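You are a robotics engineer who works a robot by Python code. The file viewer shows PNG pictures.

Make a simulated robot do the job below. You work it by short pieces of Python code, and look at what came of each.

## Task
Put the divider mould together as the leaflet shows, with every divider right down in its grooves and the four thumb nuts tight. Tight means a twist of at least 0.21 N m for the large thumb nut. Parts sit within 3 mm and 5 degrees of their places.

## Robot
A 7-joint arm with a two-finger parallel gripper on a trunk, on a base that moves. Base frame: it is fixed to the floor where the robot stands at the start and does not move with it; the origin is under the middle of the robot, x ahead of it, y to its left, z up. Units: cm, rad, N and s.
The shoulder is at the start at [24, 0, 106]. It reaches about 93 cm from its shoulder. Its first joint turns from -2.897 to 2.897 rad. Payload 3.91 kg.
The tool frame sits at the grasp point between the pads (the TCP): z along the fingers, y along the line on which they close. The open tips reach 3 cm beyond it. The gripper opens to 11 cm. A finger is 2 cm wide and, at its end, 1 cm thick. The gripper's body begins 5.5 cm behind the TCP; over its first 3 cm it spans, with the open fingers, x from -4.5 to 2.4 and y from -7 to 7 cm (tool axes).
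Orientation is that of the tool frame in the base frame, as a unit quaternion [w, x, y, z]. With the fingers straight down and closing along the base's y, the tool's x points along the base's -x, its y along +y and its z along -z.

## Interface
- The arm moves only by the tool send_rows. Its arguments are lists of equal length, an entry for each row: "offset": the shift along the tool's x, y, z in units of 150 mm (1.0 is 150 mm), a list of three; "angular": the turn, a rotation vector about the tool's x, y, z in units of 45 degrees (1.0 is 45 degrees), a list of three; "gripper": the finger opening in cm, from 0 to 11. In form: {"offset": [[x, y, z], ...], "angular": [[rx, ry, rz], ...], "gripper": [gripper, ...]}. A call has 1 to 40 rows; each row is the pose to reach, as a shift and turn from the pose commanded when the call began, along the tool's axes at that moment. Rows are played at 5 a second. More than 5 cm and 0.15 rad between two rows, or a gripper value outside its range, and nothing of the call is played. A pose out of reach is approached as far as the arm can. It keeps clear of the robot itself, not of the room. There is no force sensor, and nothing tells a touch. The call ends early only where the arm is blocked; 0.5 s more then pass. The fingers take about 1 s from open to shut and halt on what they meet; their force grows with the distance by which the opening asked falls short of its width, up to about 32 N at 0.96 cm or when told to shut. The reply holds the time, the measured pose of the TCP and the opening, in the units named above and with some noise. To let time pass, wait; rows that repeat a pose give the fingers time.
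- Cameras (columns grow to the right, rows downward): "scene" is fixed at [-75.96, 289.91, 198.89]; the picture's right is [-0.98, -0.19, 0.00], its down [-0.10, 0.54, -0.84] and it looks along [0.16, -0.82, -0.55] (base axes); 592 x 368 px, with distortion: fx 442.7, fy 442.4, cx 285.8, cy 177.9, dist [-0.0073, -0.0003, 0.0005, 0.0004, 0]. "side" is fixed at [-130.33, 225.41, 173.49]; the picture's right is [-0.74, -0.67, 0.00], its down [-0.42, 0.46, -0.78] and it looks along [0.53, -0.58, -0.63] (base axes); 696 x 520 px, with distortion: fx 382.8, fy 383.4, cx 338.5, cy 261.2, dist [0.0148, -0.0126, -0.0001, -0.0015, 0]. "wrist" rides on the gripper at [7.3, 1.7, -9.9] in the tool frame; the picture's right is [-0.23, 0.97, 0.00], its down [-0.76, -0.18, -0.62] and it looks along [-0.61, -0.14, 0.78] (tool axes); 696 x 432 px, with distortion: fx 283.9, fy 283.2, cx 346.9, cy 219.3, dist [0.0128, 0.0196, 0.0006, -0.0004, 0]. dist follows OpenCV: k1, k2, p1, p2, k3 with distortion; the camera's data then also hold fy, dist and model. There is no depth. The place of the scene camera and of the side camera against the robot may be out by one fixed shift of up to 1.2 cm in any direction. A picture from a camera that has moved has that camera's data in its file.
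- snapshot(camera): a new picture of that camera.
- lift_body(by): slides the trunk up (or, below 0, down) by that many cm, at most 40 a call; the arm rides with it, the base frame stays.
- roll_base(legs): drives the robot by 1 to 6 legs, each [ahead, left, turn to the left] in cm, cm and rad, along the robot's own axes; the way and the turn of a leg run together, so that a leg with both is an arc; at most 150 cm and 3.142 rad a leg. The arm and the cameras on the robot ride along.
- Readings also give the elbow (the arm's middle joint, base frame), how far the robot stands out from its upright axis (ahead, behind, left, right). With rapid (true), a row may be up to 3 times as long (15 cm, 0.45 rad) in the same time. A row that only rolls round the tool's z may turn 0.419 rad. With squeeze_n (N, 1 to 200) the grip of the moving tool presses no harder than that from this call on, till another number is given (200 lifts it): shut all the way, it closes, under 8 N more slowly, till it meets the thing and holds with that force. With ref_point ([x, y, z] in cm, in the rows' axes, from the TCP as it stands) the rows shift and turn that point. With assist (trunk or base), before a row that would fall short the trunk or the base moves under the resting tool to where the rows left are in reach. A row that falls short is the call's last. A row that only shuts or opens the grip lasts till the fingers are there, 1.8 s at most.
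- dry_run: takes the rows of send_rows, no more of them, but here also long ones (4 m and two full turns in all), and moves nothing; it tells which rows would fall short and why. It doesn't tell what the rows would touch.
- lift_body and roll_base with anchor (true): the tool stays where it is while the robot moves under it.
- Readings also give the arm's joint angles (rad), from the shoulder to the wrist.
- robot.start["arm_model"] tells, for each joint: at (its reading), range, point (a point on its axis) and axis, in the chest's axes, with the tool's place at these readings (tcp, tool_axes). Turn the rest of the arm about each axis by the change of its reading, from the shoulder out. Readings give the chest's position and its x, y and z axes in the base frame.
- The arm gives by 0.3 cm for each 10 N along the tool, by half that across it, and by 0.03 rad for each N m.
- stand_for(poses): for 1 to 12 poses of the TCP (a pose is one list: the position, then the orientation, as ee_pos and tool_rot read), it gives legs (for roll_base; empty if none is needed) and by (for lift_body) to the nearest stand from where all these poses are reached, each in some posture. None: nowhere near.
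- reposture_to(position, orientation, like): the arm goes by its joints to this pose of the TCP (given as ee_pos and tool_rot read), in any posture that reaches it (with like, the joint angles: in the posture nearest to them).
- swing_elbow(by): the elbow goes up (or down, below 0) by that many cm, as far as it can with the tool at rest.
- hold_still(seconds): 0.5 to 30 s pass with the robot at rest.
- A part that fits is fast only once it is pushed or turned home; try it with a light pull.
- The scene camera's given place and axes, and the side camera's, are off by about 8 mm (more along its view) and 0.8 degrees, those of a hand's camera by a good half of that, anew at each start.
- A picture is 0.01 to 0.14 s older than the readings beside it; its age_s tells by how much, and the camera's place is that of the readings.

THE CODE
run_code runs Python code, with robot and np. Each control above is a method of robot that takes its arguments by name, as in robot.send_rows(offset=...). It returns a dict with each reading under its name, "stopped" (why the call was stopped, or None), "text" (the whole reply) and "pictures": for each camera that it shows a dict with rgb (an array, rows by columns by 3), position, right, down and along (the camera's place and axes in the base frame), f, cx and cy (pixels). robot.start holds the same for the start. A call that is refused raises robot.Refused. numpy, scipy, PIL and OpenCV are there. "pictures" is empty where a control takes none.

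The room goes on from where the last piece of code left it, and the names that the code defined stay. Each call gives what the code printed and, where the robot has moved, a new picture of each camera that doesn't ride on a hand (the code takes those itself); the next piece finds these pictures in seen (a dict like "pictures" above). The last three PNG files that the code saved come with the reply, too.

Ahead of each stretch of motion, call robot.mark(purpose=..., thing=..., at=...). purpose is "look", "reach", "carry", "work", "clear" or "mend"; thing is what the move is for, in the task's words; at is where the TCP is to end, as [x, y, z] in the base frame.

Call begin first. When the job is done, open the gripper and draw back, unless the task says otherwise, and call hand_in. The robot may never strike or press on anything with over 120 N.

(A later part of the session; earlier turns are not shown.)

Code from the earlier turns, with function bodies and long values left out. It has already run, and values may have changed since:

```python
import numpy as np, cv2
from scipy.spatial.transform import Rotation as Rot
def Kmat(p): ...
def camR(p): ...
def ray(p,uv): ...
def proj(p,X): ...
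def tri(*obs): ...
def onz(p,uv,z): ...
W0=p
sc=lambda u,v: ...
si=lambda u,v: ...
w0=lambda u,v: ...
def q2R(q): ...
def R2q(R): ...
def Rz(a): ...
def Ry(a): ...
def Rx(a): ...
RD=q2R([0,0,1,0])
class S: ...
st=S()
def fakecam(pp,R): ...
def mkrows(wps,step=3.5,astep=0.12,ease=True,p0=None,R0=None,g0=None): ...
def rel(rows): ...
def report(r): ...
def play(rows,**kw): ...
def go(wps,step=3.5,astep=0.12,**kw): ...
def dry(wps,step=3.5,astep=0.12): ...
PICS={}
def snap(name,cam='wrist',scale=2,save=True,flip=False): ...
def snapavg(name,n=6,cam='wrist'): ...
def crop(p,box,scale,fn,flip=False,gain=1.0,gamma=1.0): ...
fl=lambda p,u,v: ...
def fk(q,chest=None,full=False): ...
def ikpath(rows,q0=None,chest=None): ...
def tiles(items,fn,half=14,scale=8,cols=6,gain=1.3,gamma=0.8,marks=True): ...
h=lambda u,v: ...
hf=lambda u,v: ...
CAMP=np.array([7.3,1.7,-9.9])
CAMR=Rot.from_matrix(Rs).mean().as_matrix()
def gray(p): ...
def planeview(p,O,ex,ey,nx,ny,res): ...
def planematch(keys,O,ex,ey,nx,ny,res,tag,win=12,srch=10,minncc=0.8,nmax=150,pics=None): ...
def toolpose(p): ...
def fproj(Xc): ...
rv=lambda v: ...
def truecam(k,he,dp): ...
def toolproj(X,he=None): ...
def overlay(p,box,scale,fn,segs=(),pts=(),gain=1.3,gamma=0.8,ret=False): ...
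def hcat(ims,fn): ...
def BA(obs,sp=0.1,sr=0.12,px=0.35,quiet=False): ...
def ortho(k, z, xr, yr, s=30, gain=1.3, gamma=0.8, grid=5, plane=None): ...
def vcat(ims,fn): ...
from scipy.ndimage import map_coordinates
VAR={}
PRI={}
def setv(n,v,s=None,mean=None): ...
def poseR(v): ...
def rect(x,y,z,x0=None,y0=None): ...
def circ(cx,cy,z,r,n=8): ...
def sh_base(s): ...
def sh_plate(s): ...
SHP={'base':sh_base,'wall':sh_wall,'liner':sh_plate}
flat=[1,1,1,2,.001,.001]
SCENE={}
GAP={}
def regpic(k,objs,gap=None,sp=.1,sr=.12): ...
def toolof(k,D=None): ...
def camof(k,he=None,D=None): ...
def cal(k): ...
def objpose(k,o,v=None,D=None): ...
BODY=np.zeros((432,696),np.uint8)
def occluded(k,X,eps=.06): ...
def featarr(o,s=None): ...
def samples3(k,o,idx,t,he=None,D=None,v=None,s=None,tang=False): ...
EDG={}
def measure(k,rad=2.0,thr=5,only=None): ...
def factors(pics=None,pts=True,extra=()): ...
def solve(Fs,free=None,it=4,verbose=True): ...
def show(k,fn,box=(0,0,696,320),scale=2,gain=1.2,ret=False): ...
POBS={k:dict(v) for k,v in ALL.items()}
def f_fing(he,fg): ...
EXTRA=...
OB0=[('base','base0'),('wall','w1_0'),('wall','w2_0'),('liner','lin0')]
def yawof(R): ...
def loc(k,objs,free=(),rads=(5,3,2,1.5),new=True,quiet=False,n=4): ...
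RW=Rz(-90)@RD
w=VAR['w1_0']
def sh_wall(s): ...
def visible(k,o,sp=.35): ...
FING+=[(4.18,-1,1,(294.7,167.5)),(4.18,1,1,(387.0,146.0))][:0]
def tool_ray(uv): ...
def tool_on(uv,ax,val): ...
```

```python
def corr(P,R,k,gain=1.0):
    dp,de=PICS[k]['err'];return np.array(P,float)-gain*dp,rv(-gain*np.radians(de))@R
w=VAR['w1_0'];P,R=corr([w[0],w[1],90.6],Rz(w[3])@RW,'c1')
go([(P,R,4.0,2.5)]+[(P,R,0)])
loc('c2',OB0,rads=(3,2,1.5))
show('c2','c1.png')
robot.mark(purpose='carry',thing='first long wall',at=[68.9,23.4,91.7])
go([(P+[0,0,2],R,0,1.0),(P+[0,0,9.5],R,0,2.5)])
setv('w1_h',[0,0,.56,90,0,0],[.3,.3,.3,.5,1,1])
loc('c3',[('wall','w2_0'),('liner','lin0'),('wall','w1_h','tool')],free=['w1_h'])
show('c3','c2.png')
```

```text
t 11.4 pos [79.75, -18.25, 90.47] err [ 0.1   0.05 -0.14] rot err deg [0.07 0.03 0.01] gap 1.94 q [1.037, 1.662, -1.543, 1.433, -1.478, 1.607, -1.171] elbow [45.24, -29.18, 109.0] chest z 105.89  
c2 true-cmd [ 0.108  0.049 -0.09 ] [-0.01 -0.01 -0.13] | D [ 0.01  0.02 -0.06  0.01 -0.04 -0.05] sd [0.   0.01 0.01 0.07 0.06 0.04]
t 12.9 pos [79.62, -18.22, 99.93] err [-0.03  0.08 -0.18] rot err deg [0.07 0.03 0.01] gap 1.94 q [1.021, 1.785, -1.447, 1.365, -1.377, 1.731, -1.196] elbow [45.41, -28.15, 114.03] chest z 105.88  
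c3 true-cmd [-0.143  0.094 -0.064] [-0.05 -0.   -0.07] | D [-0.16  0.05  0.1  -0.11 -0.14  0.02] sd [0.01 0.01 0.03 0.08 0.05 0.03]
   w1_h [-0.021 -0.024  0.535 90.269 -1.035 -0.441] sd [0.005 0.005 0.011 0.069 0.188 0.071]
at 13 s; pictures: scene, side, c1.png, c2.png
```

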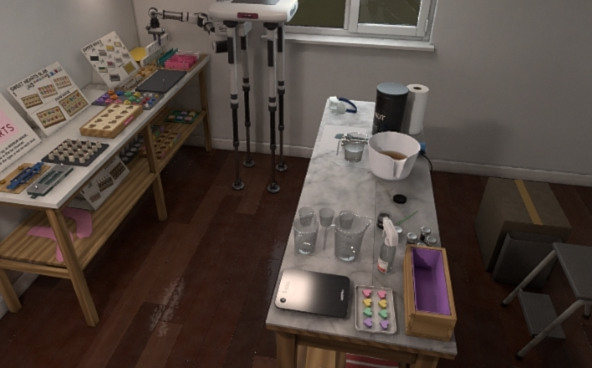

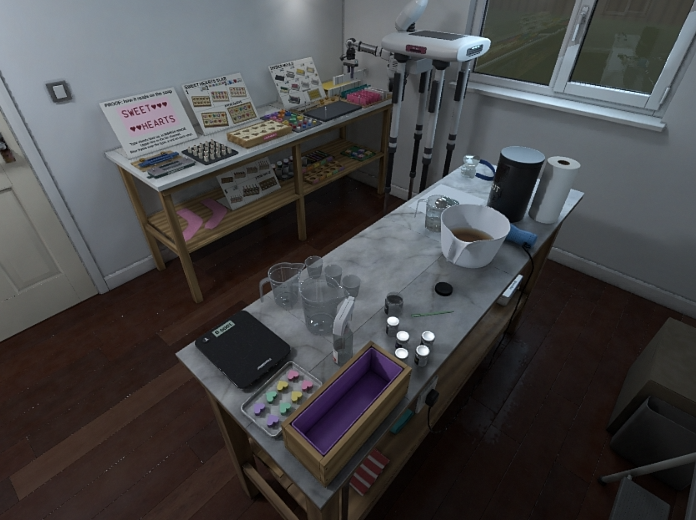

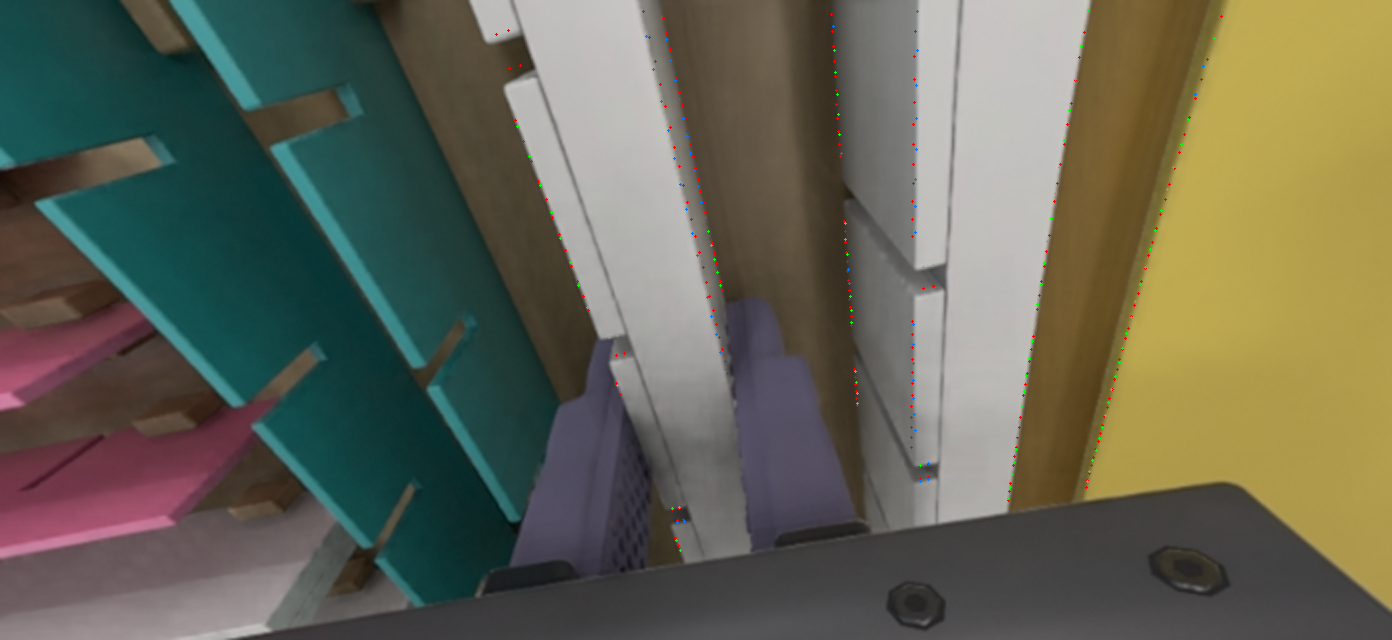

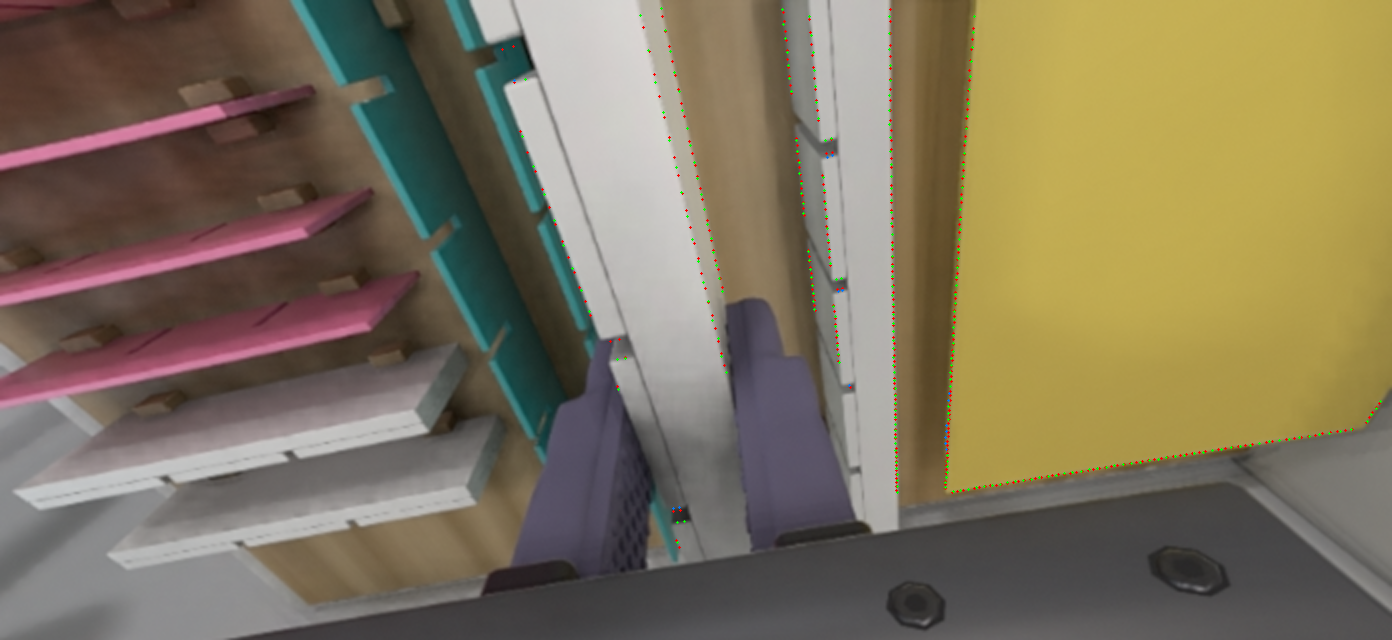

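```python
def sh_wall(s):
    t,hl,H,sy,r,pit,g0,g1,gd,gw=s;F=[]
    F+=[((t,-hl,0),(t,hl,0),0,0),((-t,-hl,0),(t,-hl,0),0,0),((-t,hl,0),(t,hl,0),0,0),((t,-hl,-H),(t,hl,-H),0,0)]
    ys=[-g0]+[(i-2.5)*pit for i in range(6)]+[g0]
    for a,b in zip(ys[:-1],ys[1:]):F.append(((-t,a+.2,0),(-t,b-.2,0),0,0));F.append(((-t,a+.4,-H),(-t,b-.4,-H),0,0))
    for j in(-1,1):
        F.append(((-t,j*g1,0),(-t,j*hl,0),0,0));F+=circ(0,j*sy,0,r)
        for y,b in((g0,-j),(g1,j)):
            e=[(-t+.1,j*y,0),(-t+gd-.1,j*y,0)][::b];F.append((e[0],e[1],0,5))
        for i in(-1,1):F.append(((i*t,j*hl,0),(i*t,j*hl,-H),0,0))
    for y in ys[1:-1]:
        F.append(((-t+.15,y,0),(-t+gd-.1,y,0),0,1))
        for j in(-1,1):
            e=[(-t+.1,y+j*gw,0),(-t+gd-.1,y+j*gw,0)][::j];F.append((e[0],e[1],0,4))
    return F,[((-t,-hl,-H),(t,hl,0))]
SHP['wall']=sh_wall
def visible(k,o,sp=.35):
    A,B,r,kd=featarr(o);L=np.linalg.norm(B-A,axis=1);idx=[];t=[]
    for i in range(len(A)):
        if L[i]<.7:tt=[.5] if L[i]<.15 else [.2,.5,.8]
        else:
            n=max(1,int((L[i]-.4)/sp));tt=(.2+(np.arange(n)+.5)/n*(L[i]-.4))/L[i]
        idx+=[i]*len(tt);t+=list(tt)
    idx=np.array(idx);t=np.array(t);X,uv,T=samples3(k,o,idx,t,tang=True);m=~occluded(k,X)
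    P,R=objpose(k,o);C,Rc=camof(k);d=(B-A)[idx]/L[idx,None];side=np.c_[-d[:,1],d[:,0],0*t]@R.T
    Xc=(X+.4*side-C)@Rc;Xc[:,2]=np.maximum(Xc[:,2],.5);w=((fproj(Xc)-uv)*np.c_[-T[:,1],T[:,0]]).sum(1);wpx=np.abs(w)
    m&=~((kd[idx]==1)&(wpx>4.5))&~((kd[idx]==4)&(wpx<=4.5));kk=kd[idx].copy();kk[kk==4]=5
    T=np.where(((kk==5)&(w<0))[:,None],-T,T)   # bright side along +N
    return idx[m],t[m],uv[m],T[m],kk[m]
def measure(k,rad=2.0,thr=5,only=None):
    img=PICS[k].get('rgbf',PICS[k]['rgb']).astype(np.float32)
    VV=[visible(k,o) for o in SCENE[k]]
    for key in [q for q in EDG if q[0]==k and q[1] not in SCENE[k]]: del EDG[key]
    for o,(idx,t,uv,T,kd) in zip(SCENE[k],VV):
        if only and o[1] not in only: continue
        EDG.pop((k,o),None)
        if not len(idx):continue
        N=np.c_[-T[:,1],T[:,0]];ss=np.arange(-rad-3,rad+3.01,.25);pr=0
        for w in(-1,0,1):
            G=uv[:,None]+ss[None,:,None]*N[:,None]+(w*np.where(np.isin(kd,(1,3,5)),.4,1.2))[:,None,None]*T[:,None]
            pr=pr+np.stack([map_coordinates(img[...,c],[G[...,1],G[...,0]],order=3,mode='nearest',prefilter=False) for c in range(3)],-1)/3
        g=np.zeros(pr.shape[:2]);g[:,2:-2]=np.linalg.norm(pr[:,4:]-pr[:,:-4],axis=2)/1.73
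        lum=pr.mean(2);l2=np.zeros_like(g);l2[:,7:-7]=(lum[:,14:]+lum[:,:-14])/2-lum[:,7:-7]
        l1=np.zeros_like(g);l1[:,2:-2]=lum[:,4:]-lum[:,:-4]
        g=np.where((kd==1)[:,None],l2,np.where((kd==2)[:,None],-l2,np.where((kd==5)[:,None],l1,g)))
        pk=np.zeros_like(g,bool);pk[:,1:-1]=(g[:,1:-1]>g[:,:-2])&(g[:,1:-1]>=g[:,2:]);pk&=np.abs(ss)<=rad
        sc_=np.where(pk,np.sqrt(np.maximum(g-thr*.8,0))*np.exp(-.5*(ss/(rad*.7))**2),0);j=sc_.argmax(1).clip(1,len(ss)-2);ar=np.arange(len(j));ok=pk[ar,j]&(g[ar,j]>thr)
        near=np.abs(ss[None]-ss[j][:,None])<2.5;ok&=np.where(near,g,0).max(1)<=g[ar,j]*1.5
        a,b,c=g[ar,j-1],g[ar,j],g[ar,j+1];off=ss[j]+.25*.5*(a-c)/np.minimum(a-2*b+c,-1e-9)
        if ok.sum()==0:continue
        idx,t,U,N=idx[ok],t[ok],(uv+off[:,None]*N)[ok],N[ok];cnt=np.bincount(idx)[idx]
        EDG[(k,o)]=(idx,t,U,N,np.sqrt(.25**2+.12**2*cnt)*np.where(b[ok]<12,1.7,1))
    ROB[k]=max(.45,rad*.35)
ROB={}
def factors(pics=None,pts=True,extra=()):
    Fs=[]
    for (k,o),(idx,t,U,N,sg) in EDG.items():
        if pics is not None and k not in pics:continue
        Fs.append((['he','D_'+k,o[1],'S_'+o[0]],lambda he,D,v,s,k=k,o=o,idx=idx,t=t,U=U,N=N:((samples3(k,o,idx,t,he,D,v,s)-U)*N).sum(1),sg*ROB.get(k,.45)/.45,ROB.get(k,.45)))
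    if pts:
        for k in POBS:
            if pics is not None and k not in pics:continue
            for n,uv in POBS[k].items():
                if 'P_'+n in VAR:Fs.append((['he','D_'+k,'P_'+n],('pt',k,uv),.2 if n[0]=='L' else .4,.5))
    return Fs+list(extra)+EXTRA
def loc(k,objs,free=(),rads=(8,5,3,2,1.5),new=True,quiet=False,n=4):
    if new: snapavg(k,n)
    regpic(k,objs,None if new else GAP.get(k))
    for r in rads:
        measure(k,r);SD=solve(factors([k],pts=True),free=lambda n:n=='D_'+k or n in free,it=3,verbose=False)
    P,R=toolof(k);pc,Rc=PICS[k]['cmd'];e=np.degrees(Rot.from_matrix(R@Rc.T).as_rotvec())
    PICS[k]['err']=(P-pc,e)
    if not quiet:
        print(k,'true-cmd',(P-pc).round(3),e.round(2),'| D',VAR['D_'+k].round(2),'sd',SD['D_'+k].round(2))
        for f in free:
            if f in SD:print('  ',f,VAR[f].round(3),'sd',SD[f].round(3))
    return P-pc,e
setv('w1_h',[0,0,.6,90,0,0],[.3,.05,.3,.5,.5,.3]);VAR['D_c2'][:]=0;VAR['D_c3'][:]=0
OB1=[('wall','w2_0'),('liner','lin0'),('wall','w1_h','tool')]
loc('c2',OB1,['w1_h'],new=False,rads=(10,8,5,3,2,1.5));loc('c3',OB1,['w1_h'],new=False)
for rad in(3,1.5):
    for k in SCENE:measure(k,rad)
    solve(factors(),verbose=rad==1.5)
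show('c2','c1.png',(200,0,620,290),3);show('c3','c2.png',(200,0,620,290),3)
```

```text
c2 true-cmd [ 0.064  0.085 -0.028] [ 0.05 -0.07 -0.09] | D [-0.04  0.05 -0.    0.08 -0.1  -0.01] sd [0.01 0.01 0.02 0.1  0.07 0.07]
   w1_h [-0.115 -0.013  0.576 90.299 -1.186 -0.045] sd [0.004 0.007 0.013 0.091 0.236 0.129]
c3 true-cmd [-0.14   0.101 -0.057] [-0.06  0.02 -0.07] | D [-0.16  0.05  0.11 -0.11 -0.12  0.02] sd [0.01 0.02 0.04 0.09 0.06 0.04]
   w1_h [-0.117 -0.015  0.567 90.319 -1.285 -0.353] sd [0.004 0.007 0.013 0.099 0.236 0.092]
D_a1 [-0.009  0.126 -0.05  -0.089 -0.013 -0.241] sd [0.055 0.049 0.045 0.055 0.077 0.048]
D_a2 [-0.094 -0.039  0.017  0.014  0.067 -0.08 ] sd [0.065 0.054 0.053 0.066 0.097 0.07 ]
D_b1 [-0.033 -0.106  0.027 -0.049 -0.035  0.054] sd [0.047 0.044 0.043 0.071 0.064 0.05 ]
D_b2 [ 0.11  -0.031  0.004  0.004 -0.057  0.014] sd [0.046 0.043 0.041 0.078 0.065 0.047]
D_c1 [ 0.097  0.008 -0.105  0.071  0.134  0.11 ] sd [0.047 0.047 0.044 0.082 0.07  0.054]
D_c2 [ 0.007  0.052 -0.025  0.035 -0.089 -0.044] sd [0.048 0.048 0.046 0.1   0.084 0.074]
D_c3 [-0.114  0.031  0.071 -0.085 -0.124  0.035] sd [0.048 0.048 0.05  0.1   0.074 0.063]
D_w0 [ 0.036 -0.037  0.062  0.141 -0.103  0.129] sd [0.079 0.078 0.07  0.079 0.087 0.064]
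S_base [10.614 19.215  1.419  9.512 17.418  0.351  7.652] sd [0.021 0.03  0.077 0.021 0.025 0.006 0.2  ]
S_liner [ 8.399 14.926  0.3  ] sd [0.02 0.03 0.02]
S_wall [ 0.997 18.593  5.295 17.415  0.453  4.295 14.952 16.27   0.5    0.223] sd [0.002 0.027 0.022 0.025 0.005 0.007 0.024 0.025 0.01  0.002]
base0 [59.4   23.351 86.885  0.355  0.    -0.   ] sd [0.057 0.051 0.104 0.081 0.001 0.001]
fing [-0.051 -0.097  0.055] sd [0.012 0.087 0.028]
he [-0.549 -0.117  0.567 -0.516 -0.142  0.189] sd [0.038 0.02  0.09  0.052 0.062 0.076]
lin0 [ 97.149 -18.116  89.445   0.039  -0.     -0.   ] sd [0.065 0.074 0.104 0.094 0.001 0.001]
w1_0 [ 79.816 -18.134  91.133  -0.044  -0.     -0.   ] sd [0.046 0.057 0.098 0.081 0.001 0.001]
w1_h [-0.066 -0.027  0.546 90.194 -0.759 -0.374] sd [0.036 0.013 0.09  0.098 0.146 0.093]
w2_0 [ 85.036 -18.136  91.131  -0.01    0.      0.   ] sd [0.049 0.06  0.098 0.082 0.001 0.001]
at 13 s; pictures: c1.png, c2.png
```

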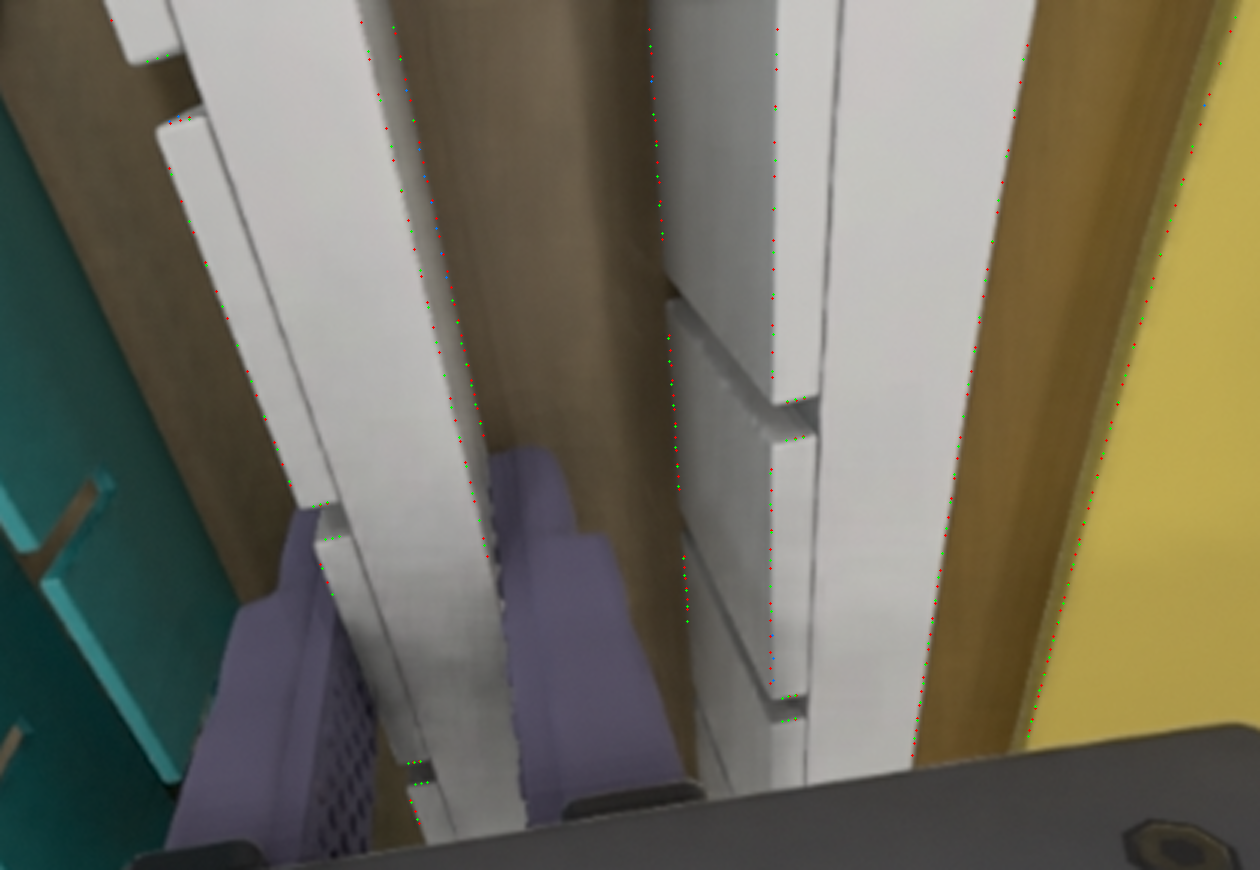

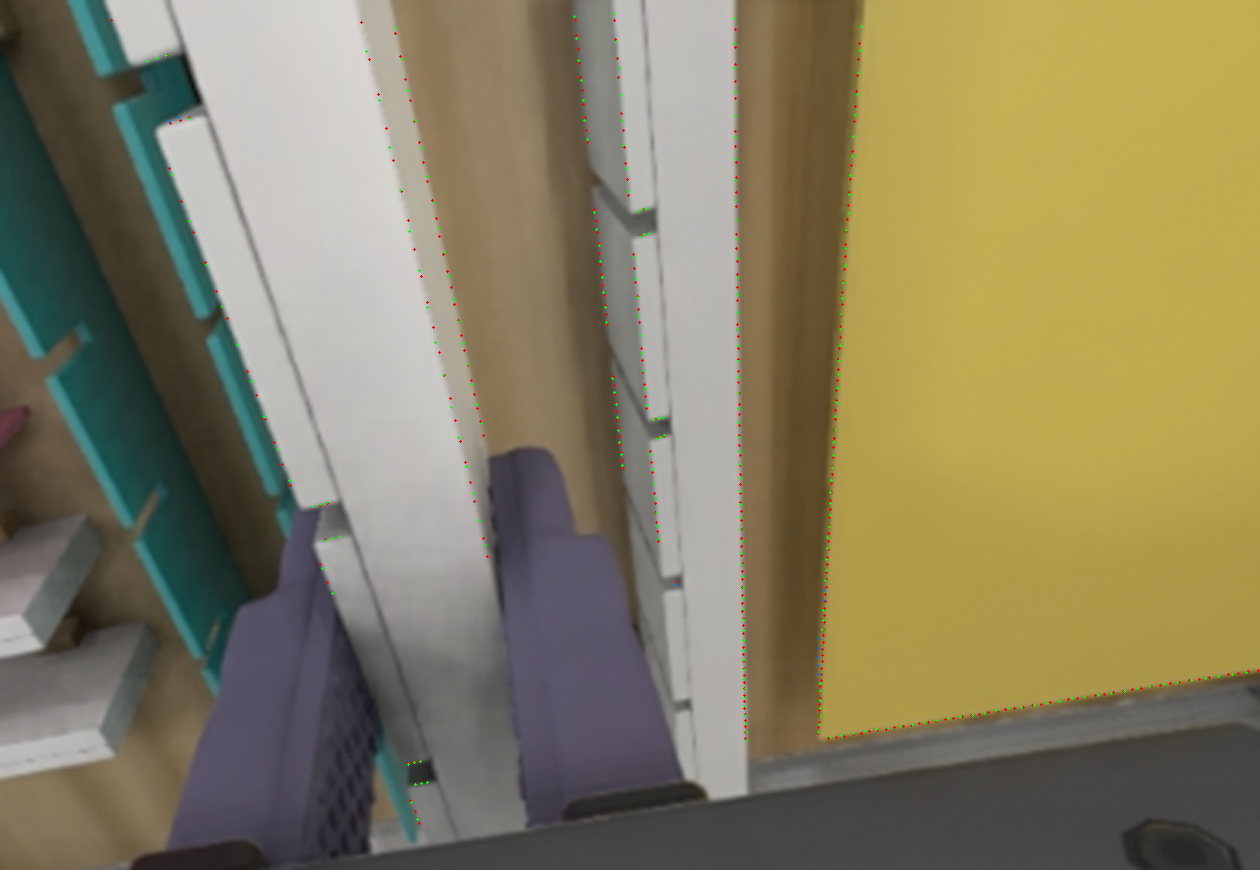

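```python
def grasp_factor(k,o,rest,sxy=(.15,.02),sz=.01,sa=.02):
    # at picture k the held part still stands where it rested (it may have been centred across the pads)
    def f(D,v,w):
        P,R=objpose(k,o,v,D);Pt,Rt=toolof(k,D);d=P-w[:3]
        return [d@Rt[:,1],d@Rt[:,0],d[2],np.degrees(R[2,0]),np.degrees(R[2,1])]
    return (['D_'+k,o[1],rest],f,np.array([sxy[0],sxy[1],sz,sa*5,sa]),0)
EXTRA.append(grasp_factor('c2',('wall','w1_h','tool'),'w1_0'))
for rad in(2,1.5):
    for k in SCENE:measure(k,rad)
    SD=solve(factors(),verbose=False)
for n in('he','w1_h','base0','S_base','S_wall','w1_0','w2_0','D_c2','D_c3'):print(n,VAR[n].round(3),SD[n].round(3))
def tool_for(Pw,Rw,held):
    v=VAR[held];Rt=Rw@poseR(v).T;return np.array(Pw)-Rt@v[:3],Rt@RD
def wallpose(side,dz=0,base='base0'):
    b=VAR[base];R=poseR(b);return b[:3]+R@np.array([side*VAR['S_base'][3],0,VAR['S_wall'][2]+dz]),R@Rz(0 if side>0 else 180)
P,R=tool_for(*wallpose(1,8.6),'w1_h');print(P,yawof(R))
go([([P[0]+4,-4,102.5],R,0),([P[0],14,102.5],R,0)])
OB2=[('base','base0'),('wall','w2_0'),('wall','w1_h','tool')]
loc('c4',OB2);show('c4','c1.png')
```

```text
he [-0.57  -0.114  0.57  -0.494 -0.071  0.19 ] [0.038 0.02  0.09  0.052 0.06  0.076]
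w1_h [-0.054 -0.026  0.533 90.134 -0.389 -0.189] [0.036 0.013 0.09  0.096 0.087 0.081]
base0 [59.39  23.348 86.881  0.356  0.     0.   ] [0.057 0.051 0.104 0.081 0.001 0.001]
S_base [10.616 19.214  1.411  9.517 17.419  0.351  7.651] [0.021 0.03  0.077 0.021 0.025 0.006 0.2  ]
S_wall [ 0.997 18.594  5.31  17.416  0.454  4.296 14.952 16.271  0.5    0.223] [0.002 0.027 0.021 0.025 0.005 0.007 0.024 0.025 0.01  0.002]
w1_0 [ 79.811 -18.142  91.11   -0.047  -0.     -0.   ] [0.046 0.057 0.098 0.081 0.001 0.001]
w2_0 [ 85.029 -18.143  91.108  -0.026   0.      0.   ] [0.049 0.06  0.098 0.082 0.001 0.001]
D_c2 [-0.008  0.067 -0.005  0.157  0.059  0.004] [0.048 0.047 0.045 0.086 0.074 0.071]
D_c3 [-0.12   0.023  0.065 -0.078 -0.129  0.035] [0.048 0.048 0.05  0.1   0.074 0.063]
[ 68.93076278  23.35739538 100.25773944] -89.77921917792395
t 15.6 pos [69.19, 14.41, 102.58] err [0.26 0.41 0.08] rot err deg [-0.14 -0.11  0.1 ] gap 1.94 q [0.653, 1.923, -1.395, 1.794, -1.185, 1.653, -0.386] elbow [52.86, -17.7, 118.82] chest z 105.88  
c4 true-cmd [0.142 0.438 0.344] [-0.31 -0.12  0.06] | D [ 0.06  0.03  0.2  -0.18 -0.07  0.1 ] sd [0.02 0.02 0.02 0.08 0.05 0.03]
at 16 s; pictures: scene, side, c1.png
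```

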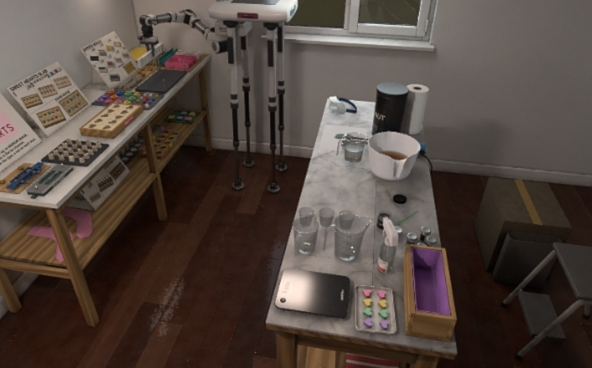

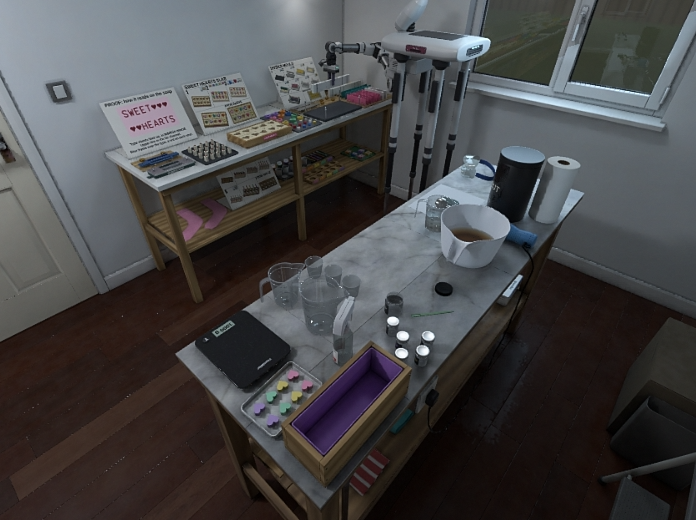

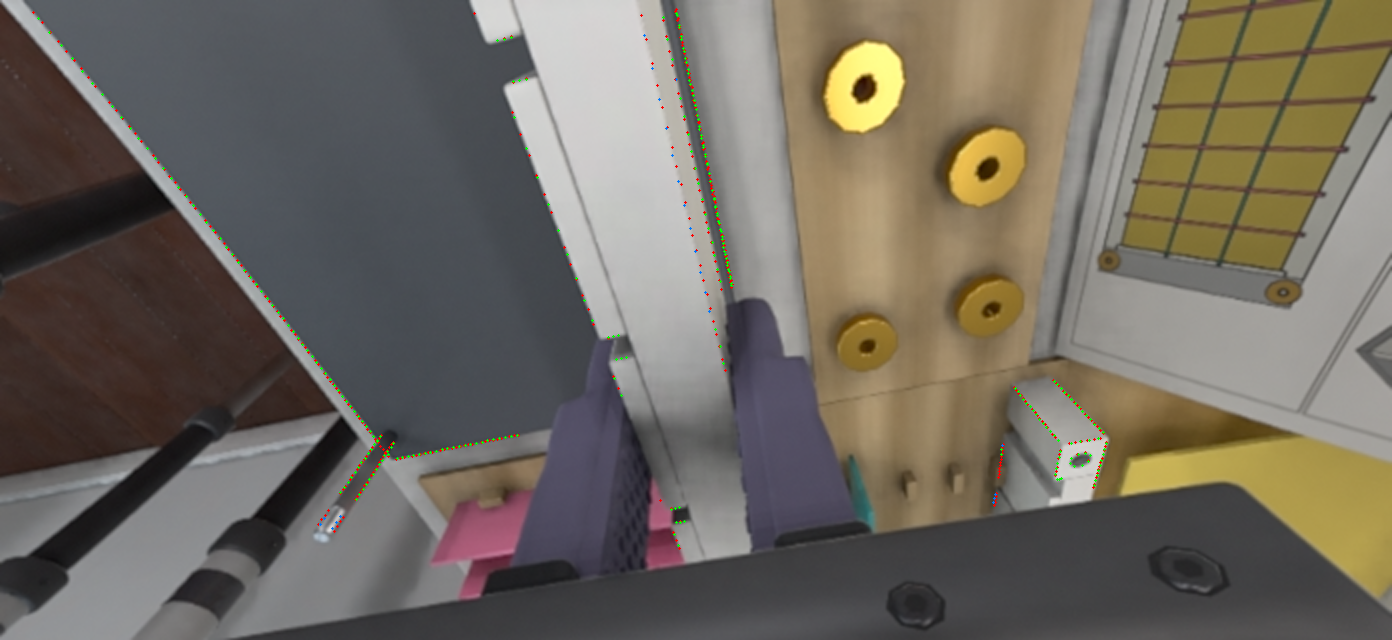

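```python
def sh_nut(s):
    R,r,H=s;F=circ(0,0,0,R,12)+circ(0,0,0,r,8);a=R*.7
    return F,[((-a,-a,-H),(a,a,0))]
def sh_bar(s):
    hx,hy,H,sy,r=s;F=[(a,b,0,0) for a,b in rect(hx,hy,0)]+circ(0,sy,0,r)+circ(0,-sy,0,r)
    return F,[((-hx,-hy,-H),(hx,hy,0))]
SHP['nut']=sh_nut;SHP['bar']=sh_bar
setv('S_nut',[1.35,.33,.8],[.1,.1,.01]);setv('S_bar',[1.6,10.6,.4,9.517,.45],[.3,.3,.01,.05,.1])
for i in range(1,5):setv(f'N{i}_0',np.r_[VAR[f'P_N{i}'],0,0,0],[.3,.3,.3,.001,.001,.001])
setv('b1_0',np.r_[VAR['P_bar1R']+[0,9.517,0],0,0,0],flat);setv('b2_0',np.r_[VAR['P_bar2R']+[0,9.517,0],0,0,0],flat)
SM=[('nut',f'N{i}_0') for i in range(1,5)]+[('bar','b1_0'),('bar','b2_0')]
for k in('w0','a1','b1','c4'):SCENE[k]=SCENE[k]+SM
for i in range(1,4):EXTRA.append(([f'N{i}_0',f'N{i+1}_0'],lambda a,b:[a[2]-b[2]],.005,0))
EXTRA.append((['b1_0','b2_0'],lambda a,b:[a[2]-b[2]],.005,0))
EXTRA.append((['S_base','S_bar'],lambda a,b:[a[3]-b[3]],.005,0))
for rad in(4,2,1.5):
    for k in('w0','a1','b1','c4'):measure(k,rad)
    SD=solve(factors(),verbose=False)
for n in['he','w1_h','base0','S_base','S_nut','S_bar','D_c4']+[o[1] for o in SM]:print(n,VAR[n].round(3),SD[n].round(3))
loc('c4',OB2+SM,new=False,rads=(1.5,))
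loc('c5',OB2+SM)
print(PICS['c4']['tool'][0],PICS['c5']['tool'][0],st.p)
vcat([show(k,None,ret=True) for k in('a1','c5')],'c1.png')
```

```text
he [-0.564 -0.117  0.541 -0.501 -0.061  0.164] [0.036 0.019 0.078 0.048 0.055 0.072]
w1_h [-0.057 -0.026  0.558 90.172 -0.415 -0.289] [0.033 0.012 0.077 0.088 0.082 0.07 ]
base0 [59.36  23.349 86.871  0.375  0.     0.   ] [0.049 0.046 0.084 0.075 0.001 0.001]
S_base [10.628 19.215  1.359  9.528 17.422  0.352  7.65 ] [0.018 0.027 0.074 0.017 0.023 0.005 0.2  ]
S_nut [1.426 0.416 0.8  ] [0.003 0.004 0.01 ]
S_bar [ 1.817 10.628  0.4    9.529  0.444] [0.01  0.02  0.01  0.017 0.009]
D_c4 [ 0.044  0.017  0.195 -0.103 -0.069  0.083] [0.045 0.042 0.039 0.078 0.067 0.049]
N1_0 [76.389 16.712 86.924 -0.     0.    -0.   ] [0.043 0.043 0.082 0.001 0.001 0.001]
N2_0 [81.191 12.703 86.925 -0.    -0.    -0.   ] [0.043 0.044 0.082 0.001 0.001 0.001]
N3_0 [76.103  5.484 86.927 -0.    -0.    -0.   ] [0.039 0.043 0.082 0.001 0.001 0.001]
N4_0 [81.958  6.157 86.928 -0.    -0.    -0.   ] [0.042 0.045 0.082 0.001 0.001 0.001]
b1_0 [76.304 31.428 87.035  0.101 -0.    -0.   ] [0.062 0.053 0.089 0.156 0.001 0.001]
b2_0 [81.874 31.434 87.034  0.46   0.    -0.   ] [0.069 0.055 0.089 0.223 0.001 0.001]
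c4 true-cmd [0.123 0.426 0.337] [-0.23 -0.12  0.05] | D [ 0.04  0.02  0.2  -0.1  -0.07  0.08] sd [0.02 0.02 0.01 0.06 0.04 0.02]
c5 true-cmd [0.122 0.427 0.337] [-0.24 -0.13  0.05] | D [ 0.04  0.02  0.2  -0.1  -0.07  0.08] sd [0.02 0.02 0.01 0.06 0.04 0.02]
[ 69.00967928  14.40914559 102.64130912] [ 69.00967928  14.40914559 102.64130912] [ 68.93076278  14.         102.5       ]
at 16 s; pictures: c1.png
```

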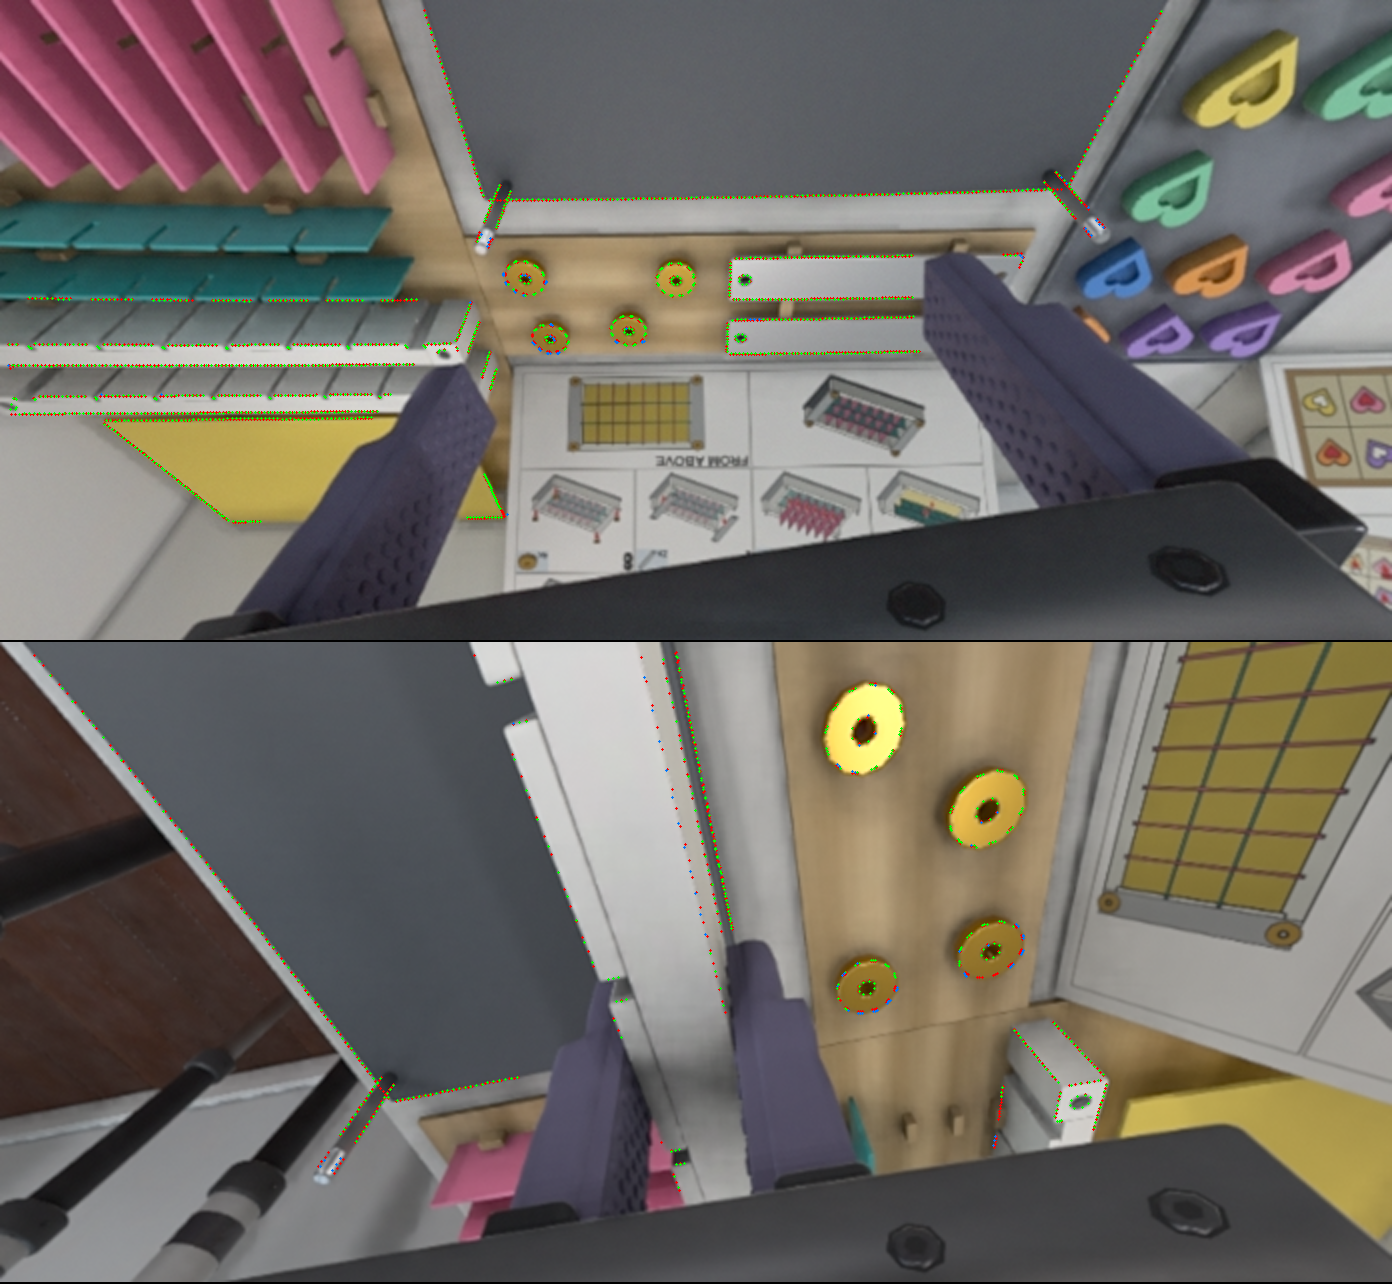

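```python
def path(wps,v=4.0,w=0.135,acc=1.2,end=0.25,blend=3.0,start=0.8):
    """smooth rows through waypoints (p,R,g[,vmax]); corners rounded, eased at both ends"""
    Ps=[st.p];Rs=[st.R];Gs=[st.g];Vs=[]
    for x in wps:
        Ps.append(np.array(x[0],float));Rs.append(Rs[-1] if x[1] is None else x[1]);Gs.append(Gs[-1] if x[2] is None else x[2]);Vs.append(x[3] if len(x)>3 else v)
    P=[Ps[0]];Q=[Rot.from_matrix(Rs[0]).as_quat()];G=[Gs[0]];V=[Vs[0]];ds=.05
    for i in range(len(wps)):
        r=Rot.from_matrix(Rs[i].T@Rs[i+1]).as_rotvec();L=max(np.linalg.norm(Ps[i+1]-Ps[i]),np.linalg.norm(r)*v/w,1e-3);n=max(1,int(np.ceil(L/ds)));t=np.arange(1,n+1)/n
        P+=list(Ps[i]+np.outer(t,Ps[i+1]-Ps[i]));G+=list(Gs[i]+t*(Gs[i+1]-Gs[i]));V+=[Vs[i]]*n
        for q in (Rot.from_matrix(Rs[i])*Rot.from_rotvec(np.outer(t,r))).as_quat():Q.append(q if q@Q[-1]>0 else -q)
    P,Q,G,V=map(np.array,(P,Q,G,V));N=len(P);hw=int(blend/ds)
    if len(wps)>1 and hw>0:
        A=np.c_[P,Q];cs=np.vstack([np.zeros(7),np.cumsum(A,0)]);i=np.arange(N);h_=np.minimum(hw,np.minimum(i,N-1-i));A=(cs[i+h_+1]-cs[i-h_])/(2*h_+1)[:,None];P,Q=A[:,:3],A[:,3:]
    s=np.arange(N)*ds;vv=V.astype(float).copy();vv[0]=min(vv[0],start);vv[-1]=min(vv[-1],end)
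    for i in range(1,N):vv[i]=min(vv[i],np.sqrt(vv[i-1]**2+2*acc*ds))
    for i in range(N-2,-1,-1):vv[i]=min(vv[i],np.sqrt(vv[i+1]**2+2*acc*.7*ds))
    T=np.r_[0,np.cumsum(ds/((vv[1:]+vv[:-1])/2))];n=max(1,int(np.ceil(T[-1])));u=np.interp(np.arange(1,n+1)/n*T[-1],T,np.arange(N))
    ip=lambda A,x:A[int(x)]+(A[min(int(x)+1,N-1)]-A[int(x)])*(x-int(x))
    return [(ip(P,x),Rot.from_quat(ip(Q,x)).as_matrix(),float(ip(G,x))) for x in u]
def mv(wps,tail=(),kw={},**k):
    rows=path(wps,**k);rows+=[(rows[-1][0],rows[-1][1],g) for g in tail];return play(rows,**kw)
P,R=tool_for(*wallpose(1,8.7),'w1_h')
mv([(P,R,0)],v=2.5)
loc('c6',OB2+SM);show('c6','c1.png')
def heldrep(k,o,tgt):
    P,R=objpose(k,o);Pt,Rt=tgt;e=np.degrees(Rot.from_matrix(R@Rt.T).as_rotvec());print('held - target',(P-Pt).round(3),e.round(2));return P-Pt,e
heldrep('c6',('wall','w1_h','tool'),wallpose(1,8.7))
```

```text
t 17.2 pos [69.08, 23.6, 100.23] err [ 0.17  0.24 -0.1 ] rot err deg [0.07 0.03 0.12] gap 1.94 q [0.414, 1.908, -1.484, 1.693, -1.218, 1.604, -0.274] elbow [56.44, -10.45, 117.51] chest z 105.88  
c6 true-cmd [0.147 0.167 0.027] [0.02 0.06 0.03] | D [-0.12 -0.06  0.04 -0.08  0.09  0.03] sd [0.01 0.02 0.01 0.05 0.04 0.03]
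held - target [0.147 0.167 0.027] [0.02 0.06 0.03]
at 17 s; pictures: scene, side, c1.png
```

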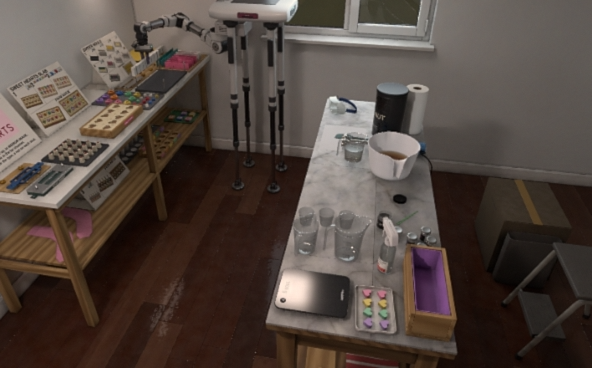

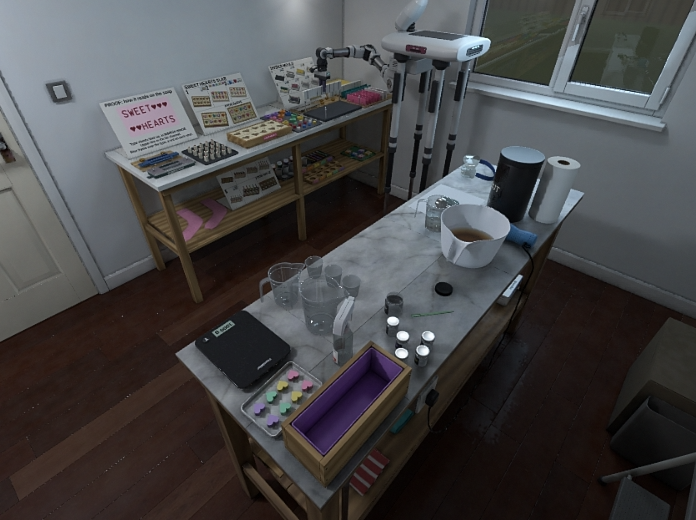

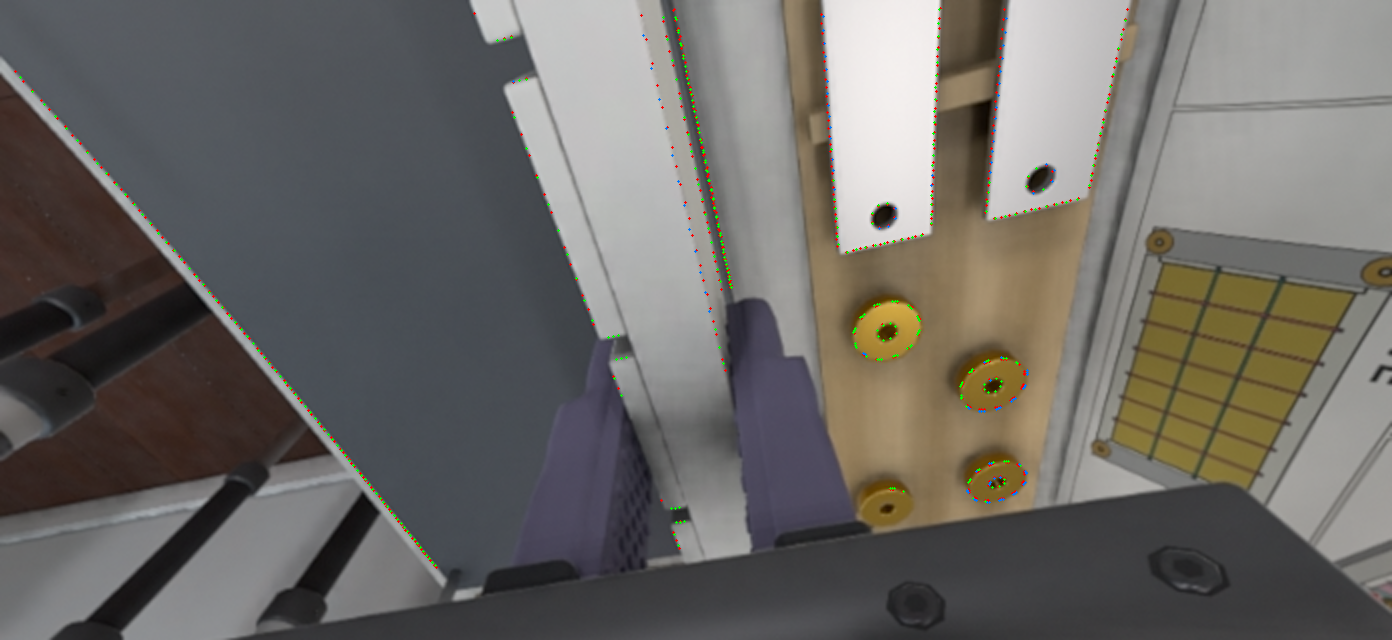

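```python
P,R=corr(*tool_for(*wallpose(1,7.95),'w1_h'),'c6')
mv([(P,R,0)],v=.4,start=.4)
loc('c7',OB2+SM,rads=(4,2,1.5));heldrep('c7',('wall','w1_h','tool'),wallpose(1,7.95))
```

```text
t 18.0 pos [68.87, 23.22, 99.58] err [0.11 0.03 0.03] rot err deg [0.09 0.09 0.15] gap 1.94 q [0.424, 1.901, -1.489, 1.716, -1.225, 1.592, -0.265] elbow [56.1, -10.78, 117.77] chest z 105.88  
c7 true-cmd [0.063 0.143 0.094] [0.04 0.13 0.11] | D [ 0.04 -0.    0.02 -0.09  0.03  0.11] sd [0.01 0.02 0.01 0.05 0.04 0.03]
held - target [-0.083 -0.025  0.067] [0.03 0.07 0.08]
at 18 s; pictures: scene, side
```

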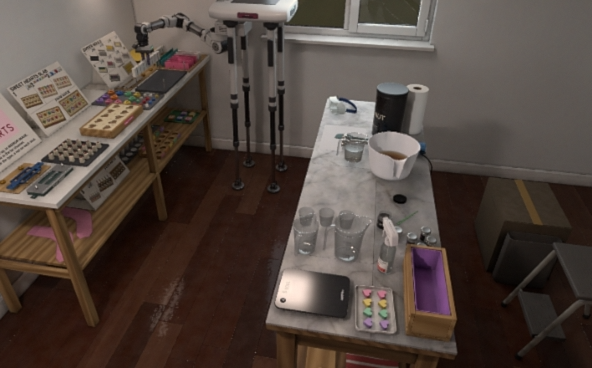

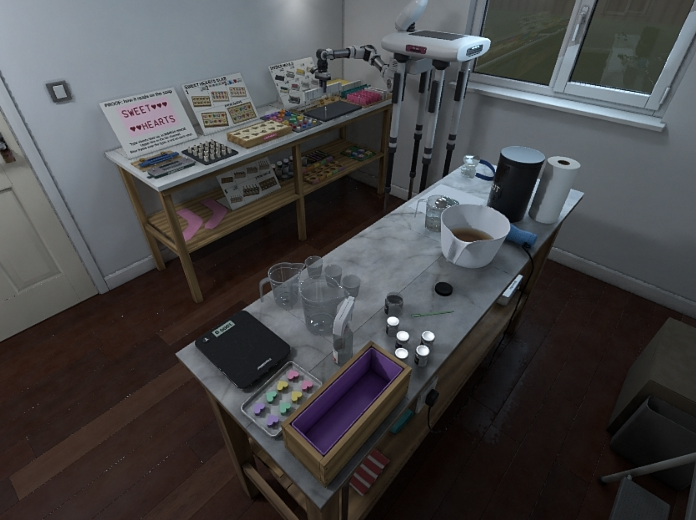

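```python
def heldcheck(k,objs,held,k0=None,**kw):
    h2=held+'_'+k;setv(h2,VAR[held],[.3,.1,.3,1,3,1])
    ob=[(o[0],h2,'tool') if o[1]==held else o for o in objs];loc(k,ob,[h2],quiet=True,**kw)
    print(k,'true-cmd',PICS[k]['err'][0].round(3),PICS[k]['err'][1].round(2),'| shift in hand',(VAR[h2]-VAR[held]).round(2));return ob
P,R=tool_for(*wallpose(1,6.9),'w1_h');P=P-np.array([.09,.14,.06]);R=rv(-np.radians([.03,.1,.08]))@R
mv([(P,R,0)],v=.3,start=.3)
ob=heldcheck('c8',OB2+SM,'w1_h',rads=(5,3,2,1.5));heldrep('c8',('wall','w1_h','tool'),wallpose(1,6.9))
def blink(k0,k1,fn,box=(200,0,460,290),scale=3):
    a=gray(PICS[k0]);b=gray(PICS[k1]);b=b*a.mean()/b.mean();p={'rgb':np.dstack([a,b,b])};overlay(p,box,scale,fn,gain=1.1,gamma=1)
blink('c7','c8','c1.png')
```

```text
t 19.1 pos [68.79, 23.43, 98.38] err [-0.03  0.21 -0.09] rot err deg [0.26 0.13 0.2 ] gap 1.94 q [0.422, 1.887, -1.504, 1.724, -1.241, 1.576, -0.262] elbow [56.58, -10.83, 117.33] chest z 105.88  
c8 true-cmd [0.015 0.19  0.09 ] [-0.    0.16  0.16] | shift in hand [ 0.   -0.   -0.01  0.08 -0.31 -0.19]
held - target [-0.075  0.05   0.03 ] [-0.03  0.06  0.08]
at 19 s; pictures: scene, side, c1.png
```

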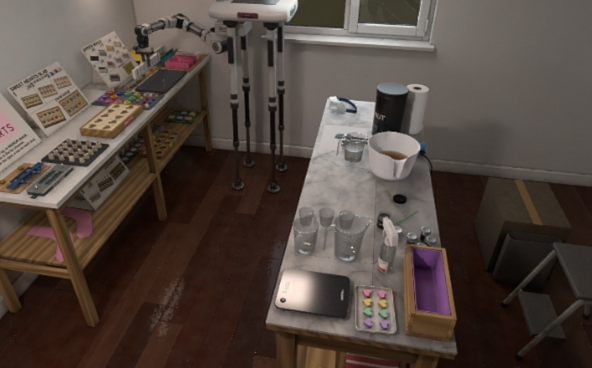

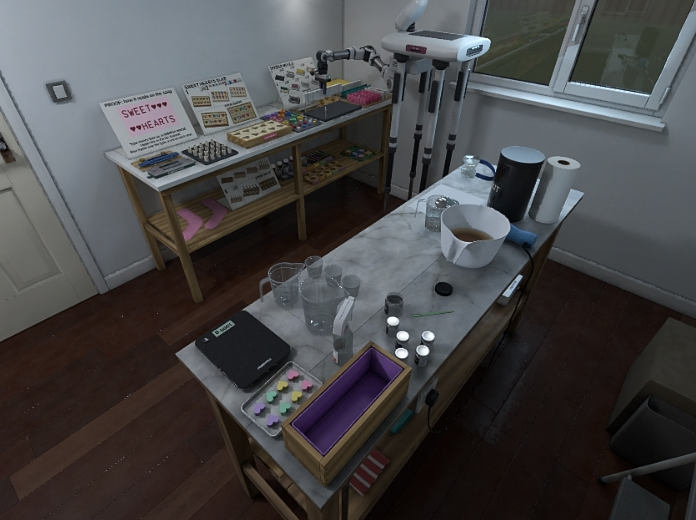

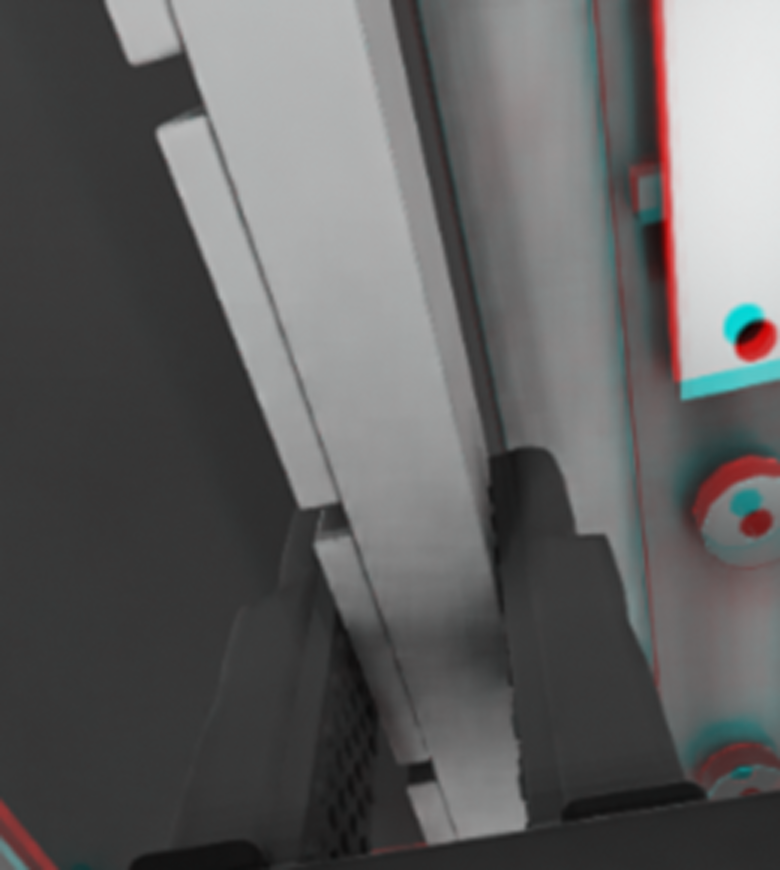

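```python
P,R=corr(*tool_for(*wallpose(1,-0.08),'w1_h'),'c8');P[0]-=.02
mv([(P,R,0)],v=1.2,start=.4)
ob=heldcheck('c9',OB2+SM,'w1_h',rads=(5,3,2,1.5));heldrep('c9',('wall','w1_h','tool'),wallpose(1,0))
blink('c8','c9','c1.png');show('c9','c2.png')
```

```text
t 20.9 pos [68.9, 23.2, 91.74] err [0.02 0.03 0.28] rot err deg [-0.01 -0.05  0.2 ] gap 1.94 q [0.424, 1.81, -1.6, 1.775, -1.339, 1.485, -0.237] elbow [57.62, -11.33, 113.91] chest z 105.91  
c9 true-cmd [-0.008  0.092  0.433] [-0.1  -0.09  0.26] | shift in hand [-0.   -0.   -0.    0.08 -0.44 -0.2 ]
held - target [-0.046 -0.097  0.263] [-0.1  -0.25  0.1 ]
at 21 s; pictures: scene, side, c1.png, c2.png
```

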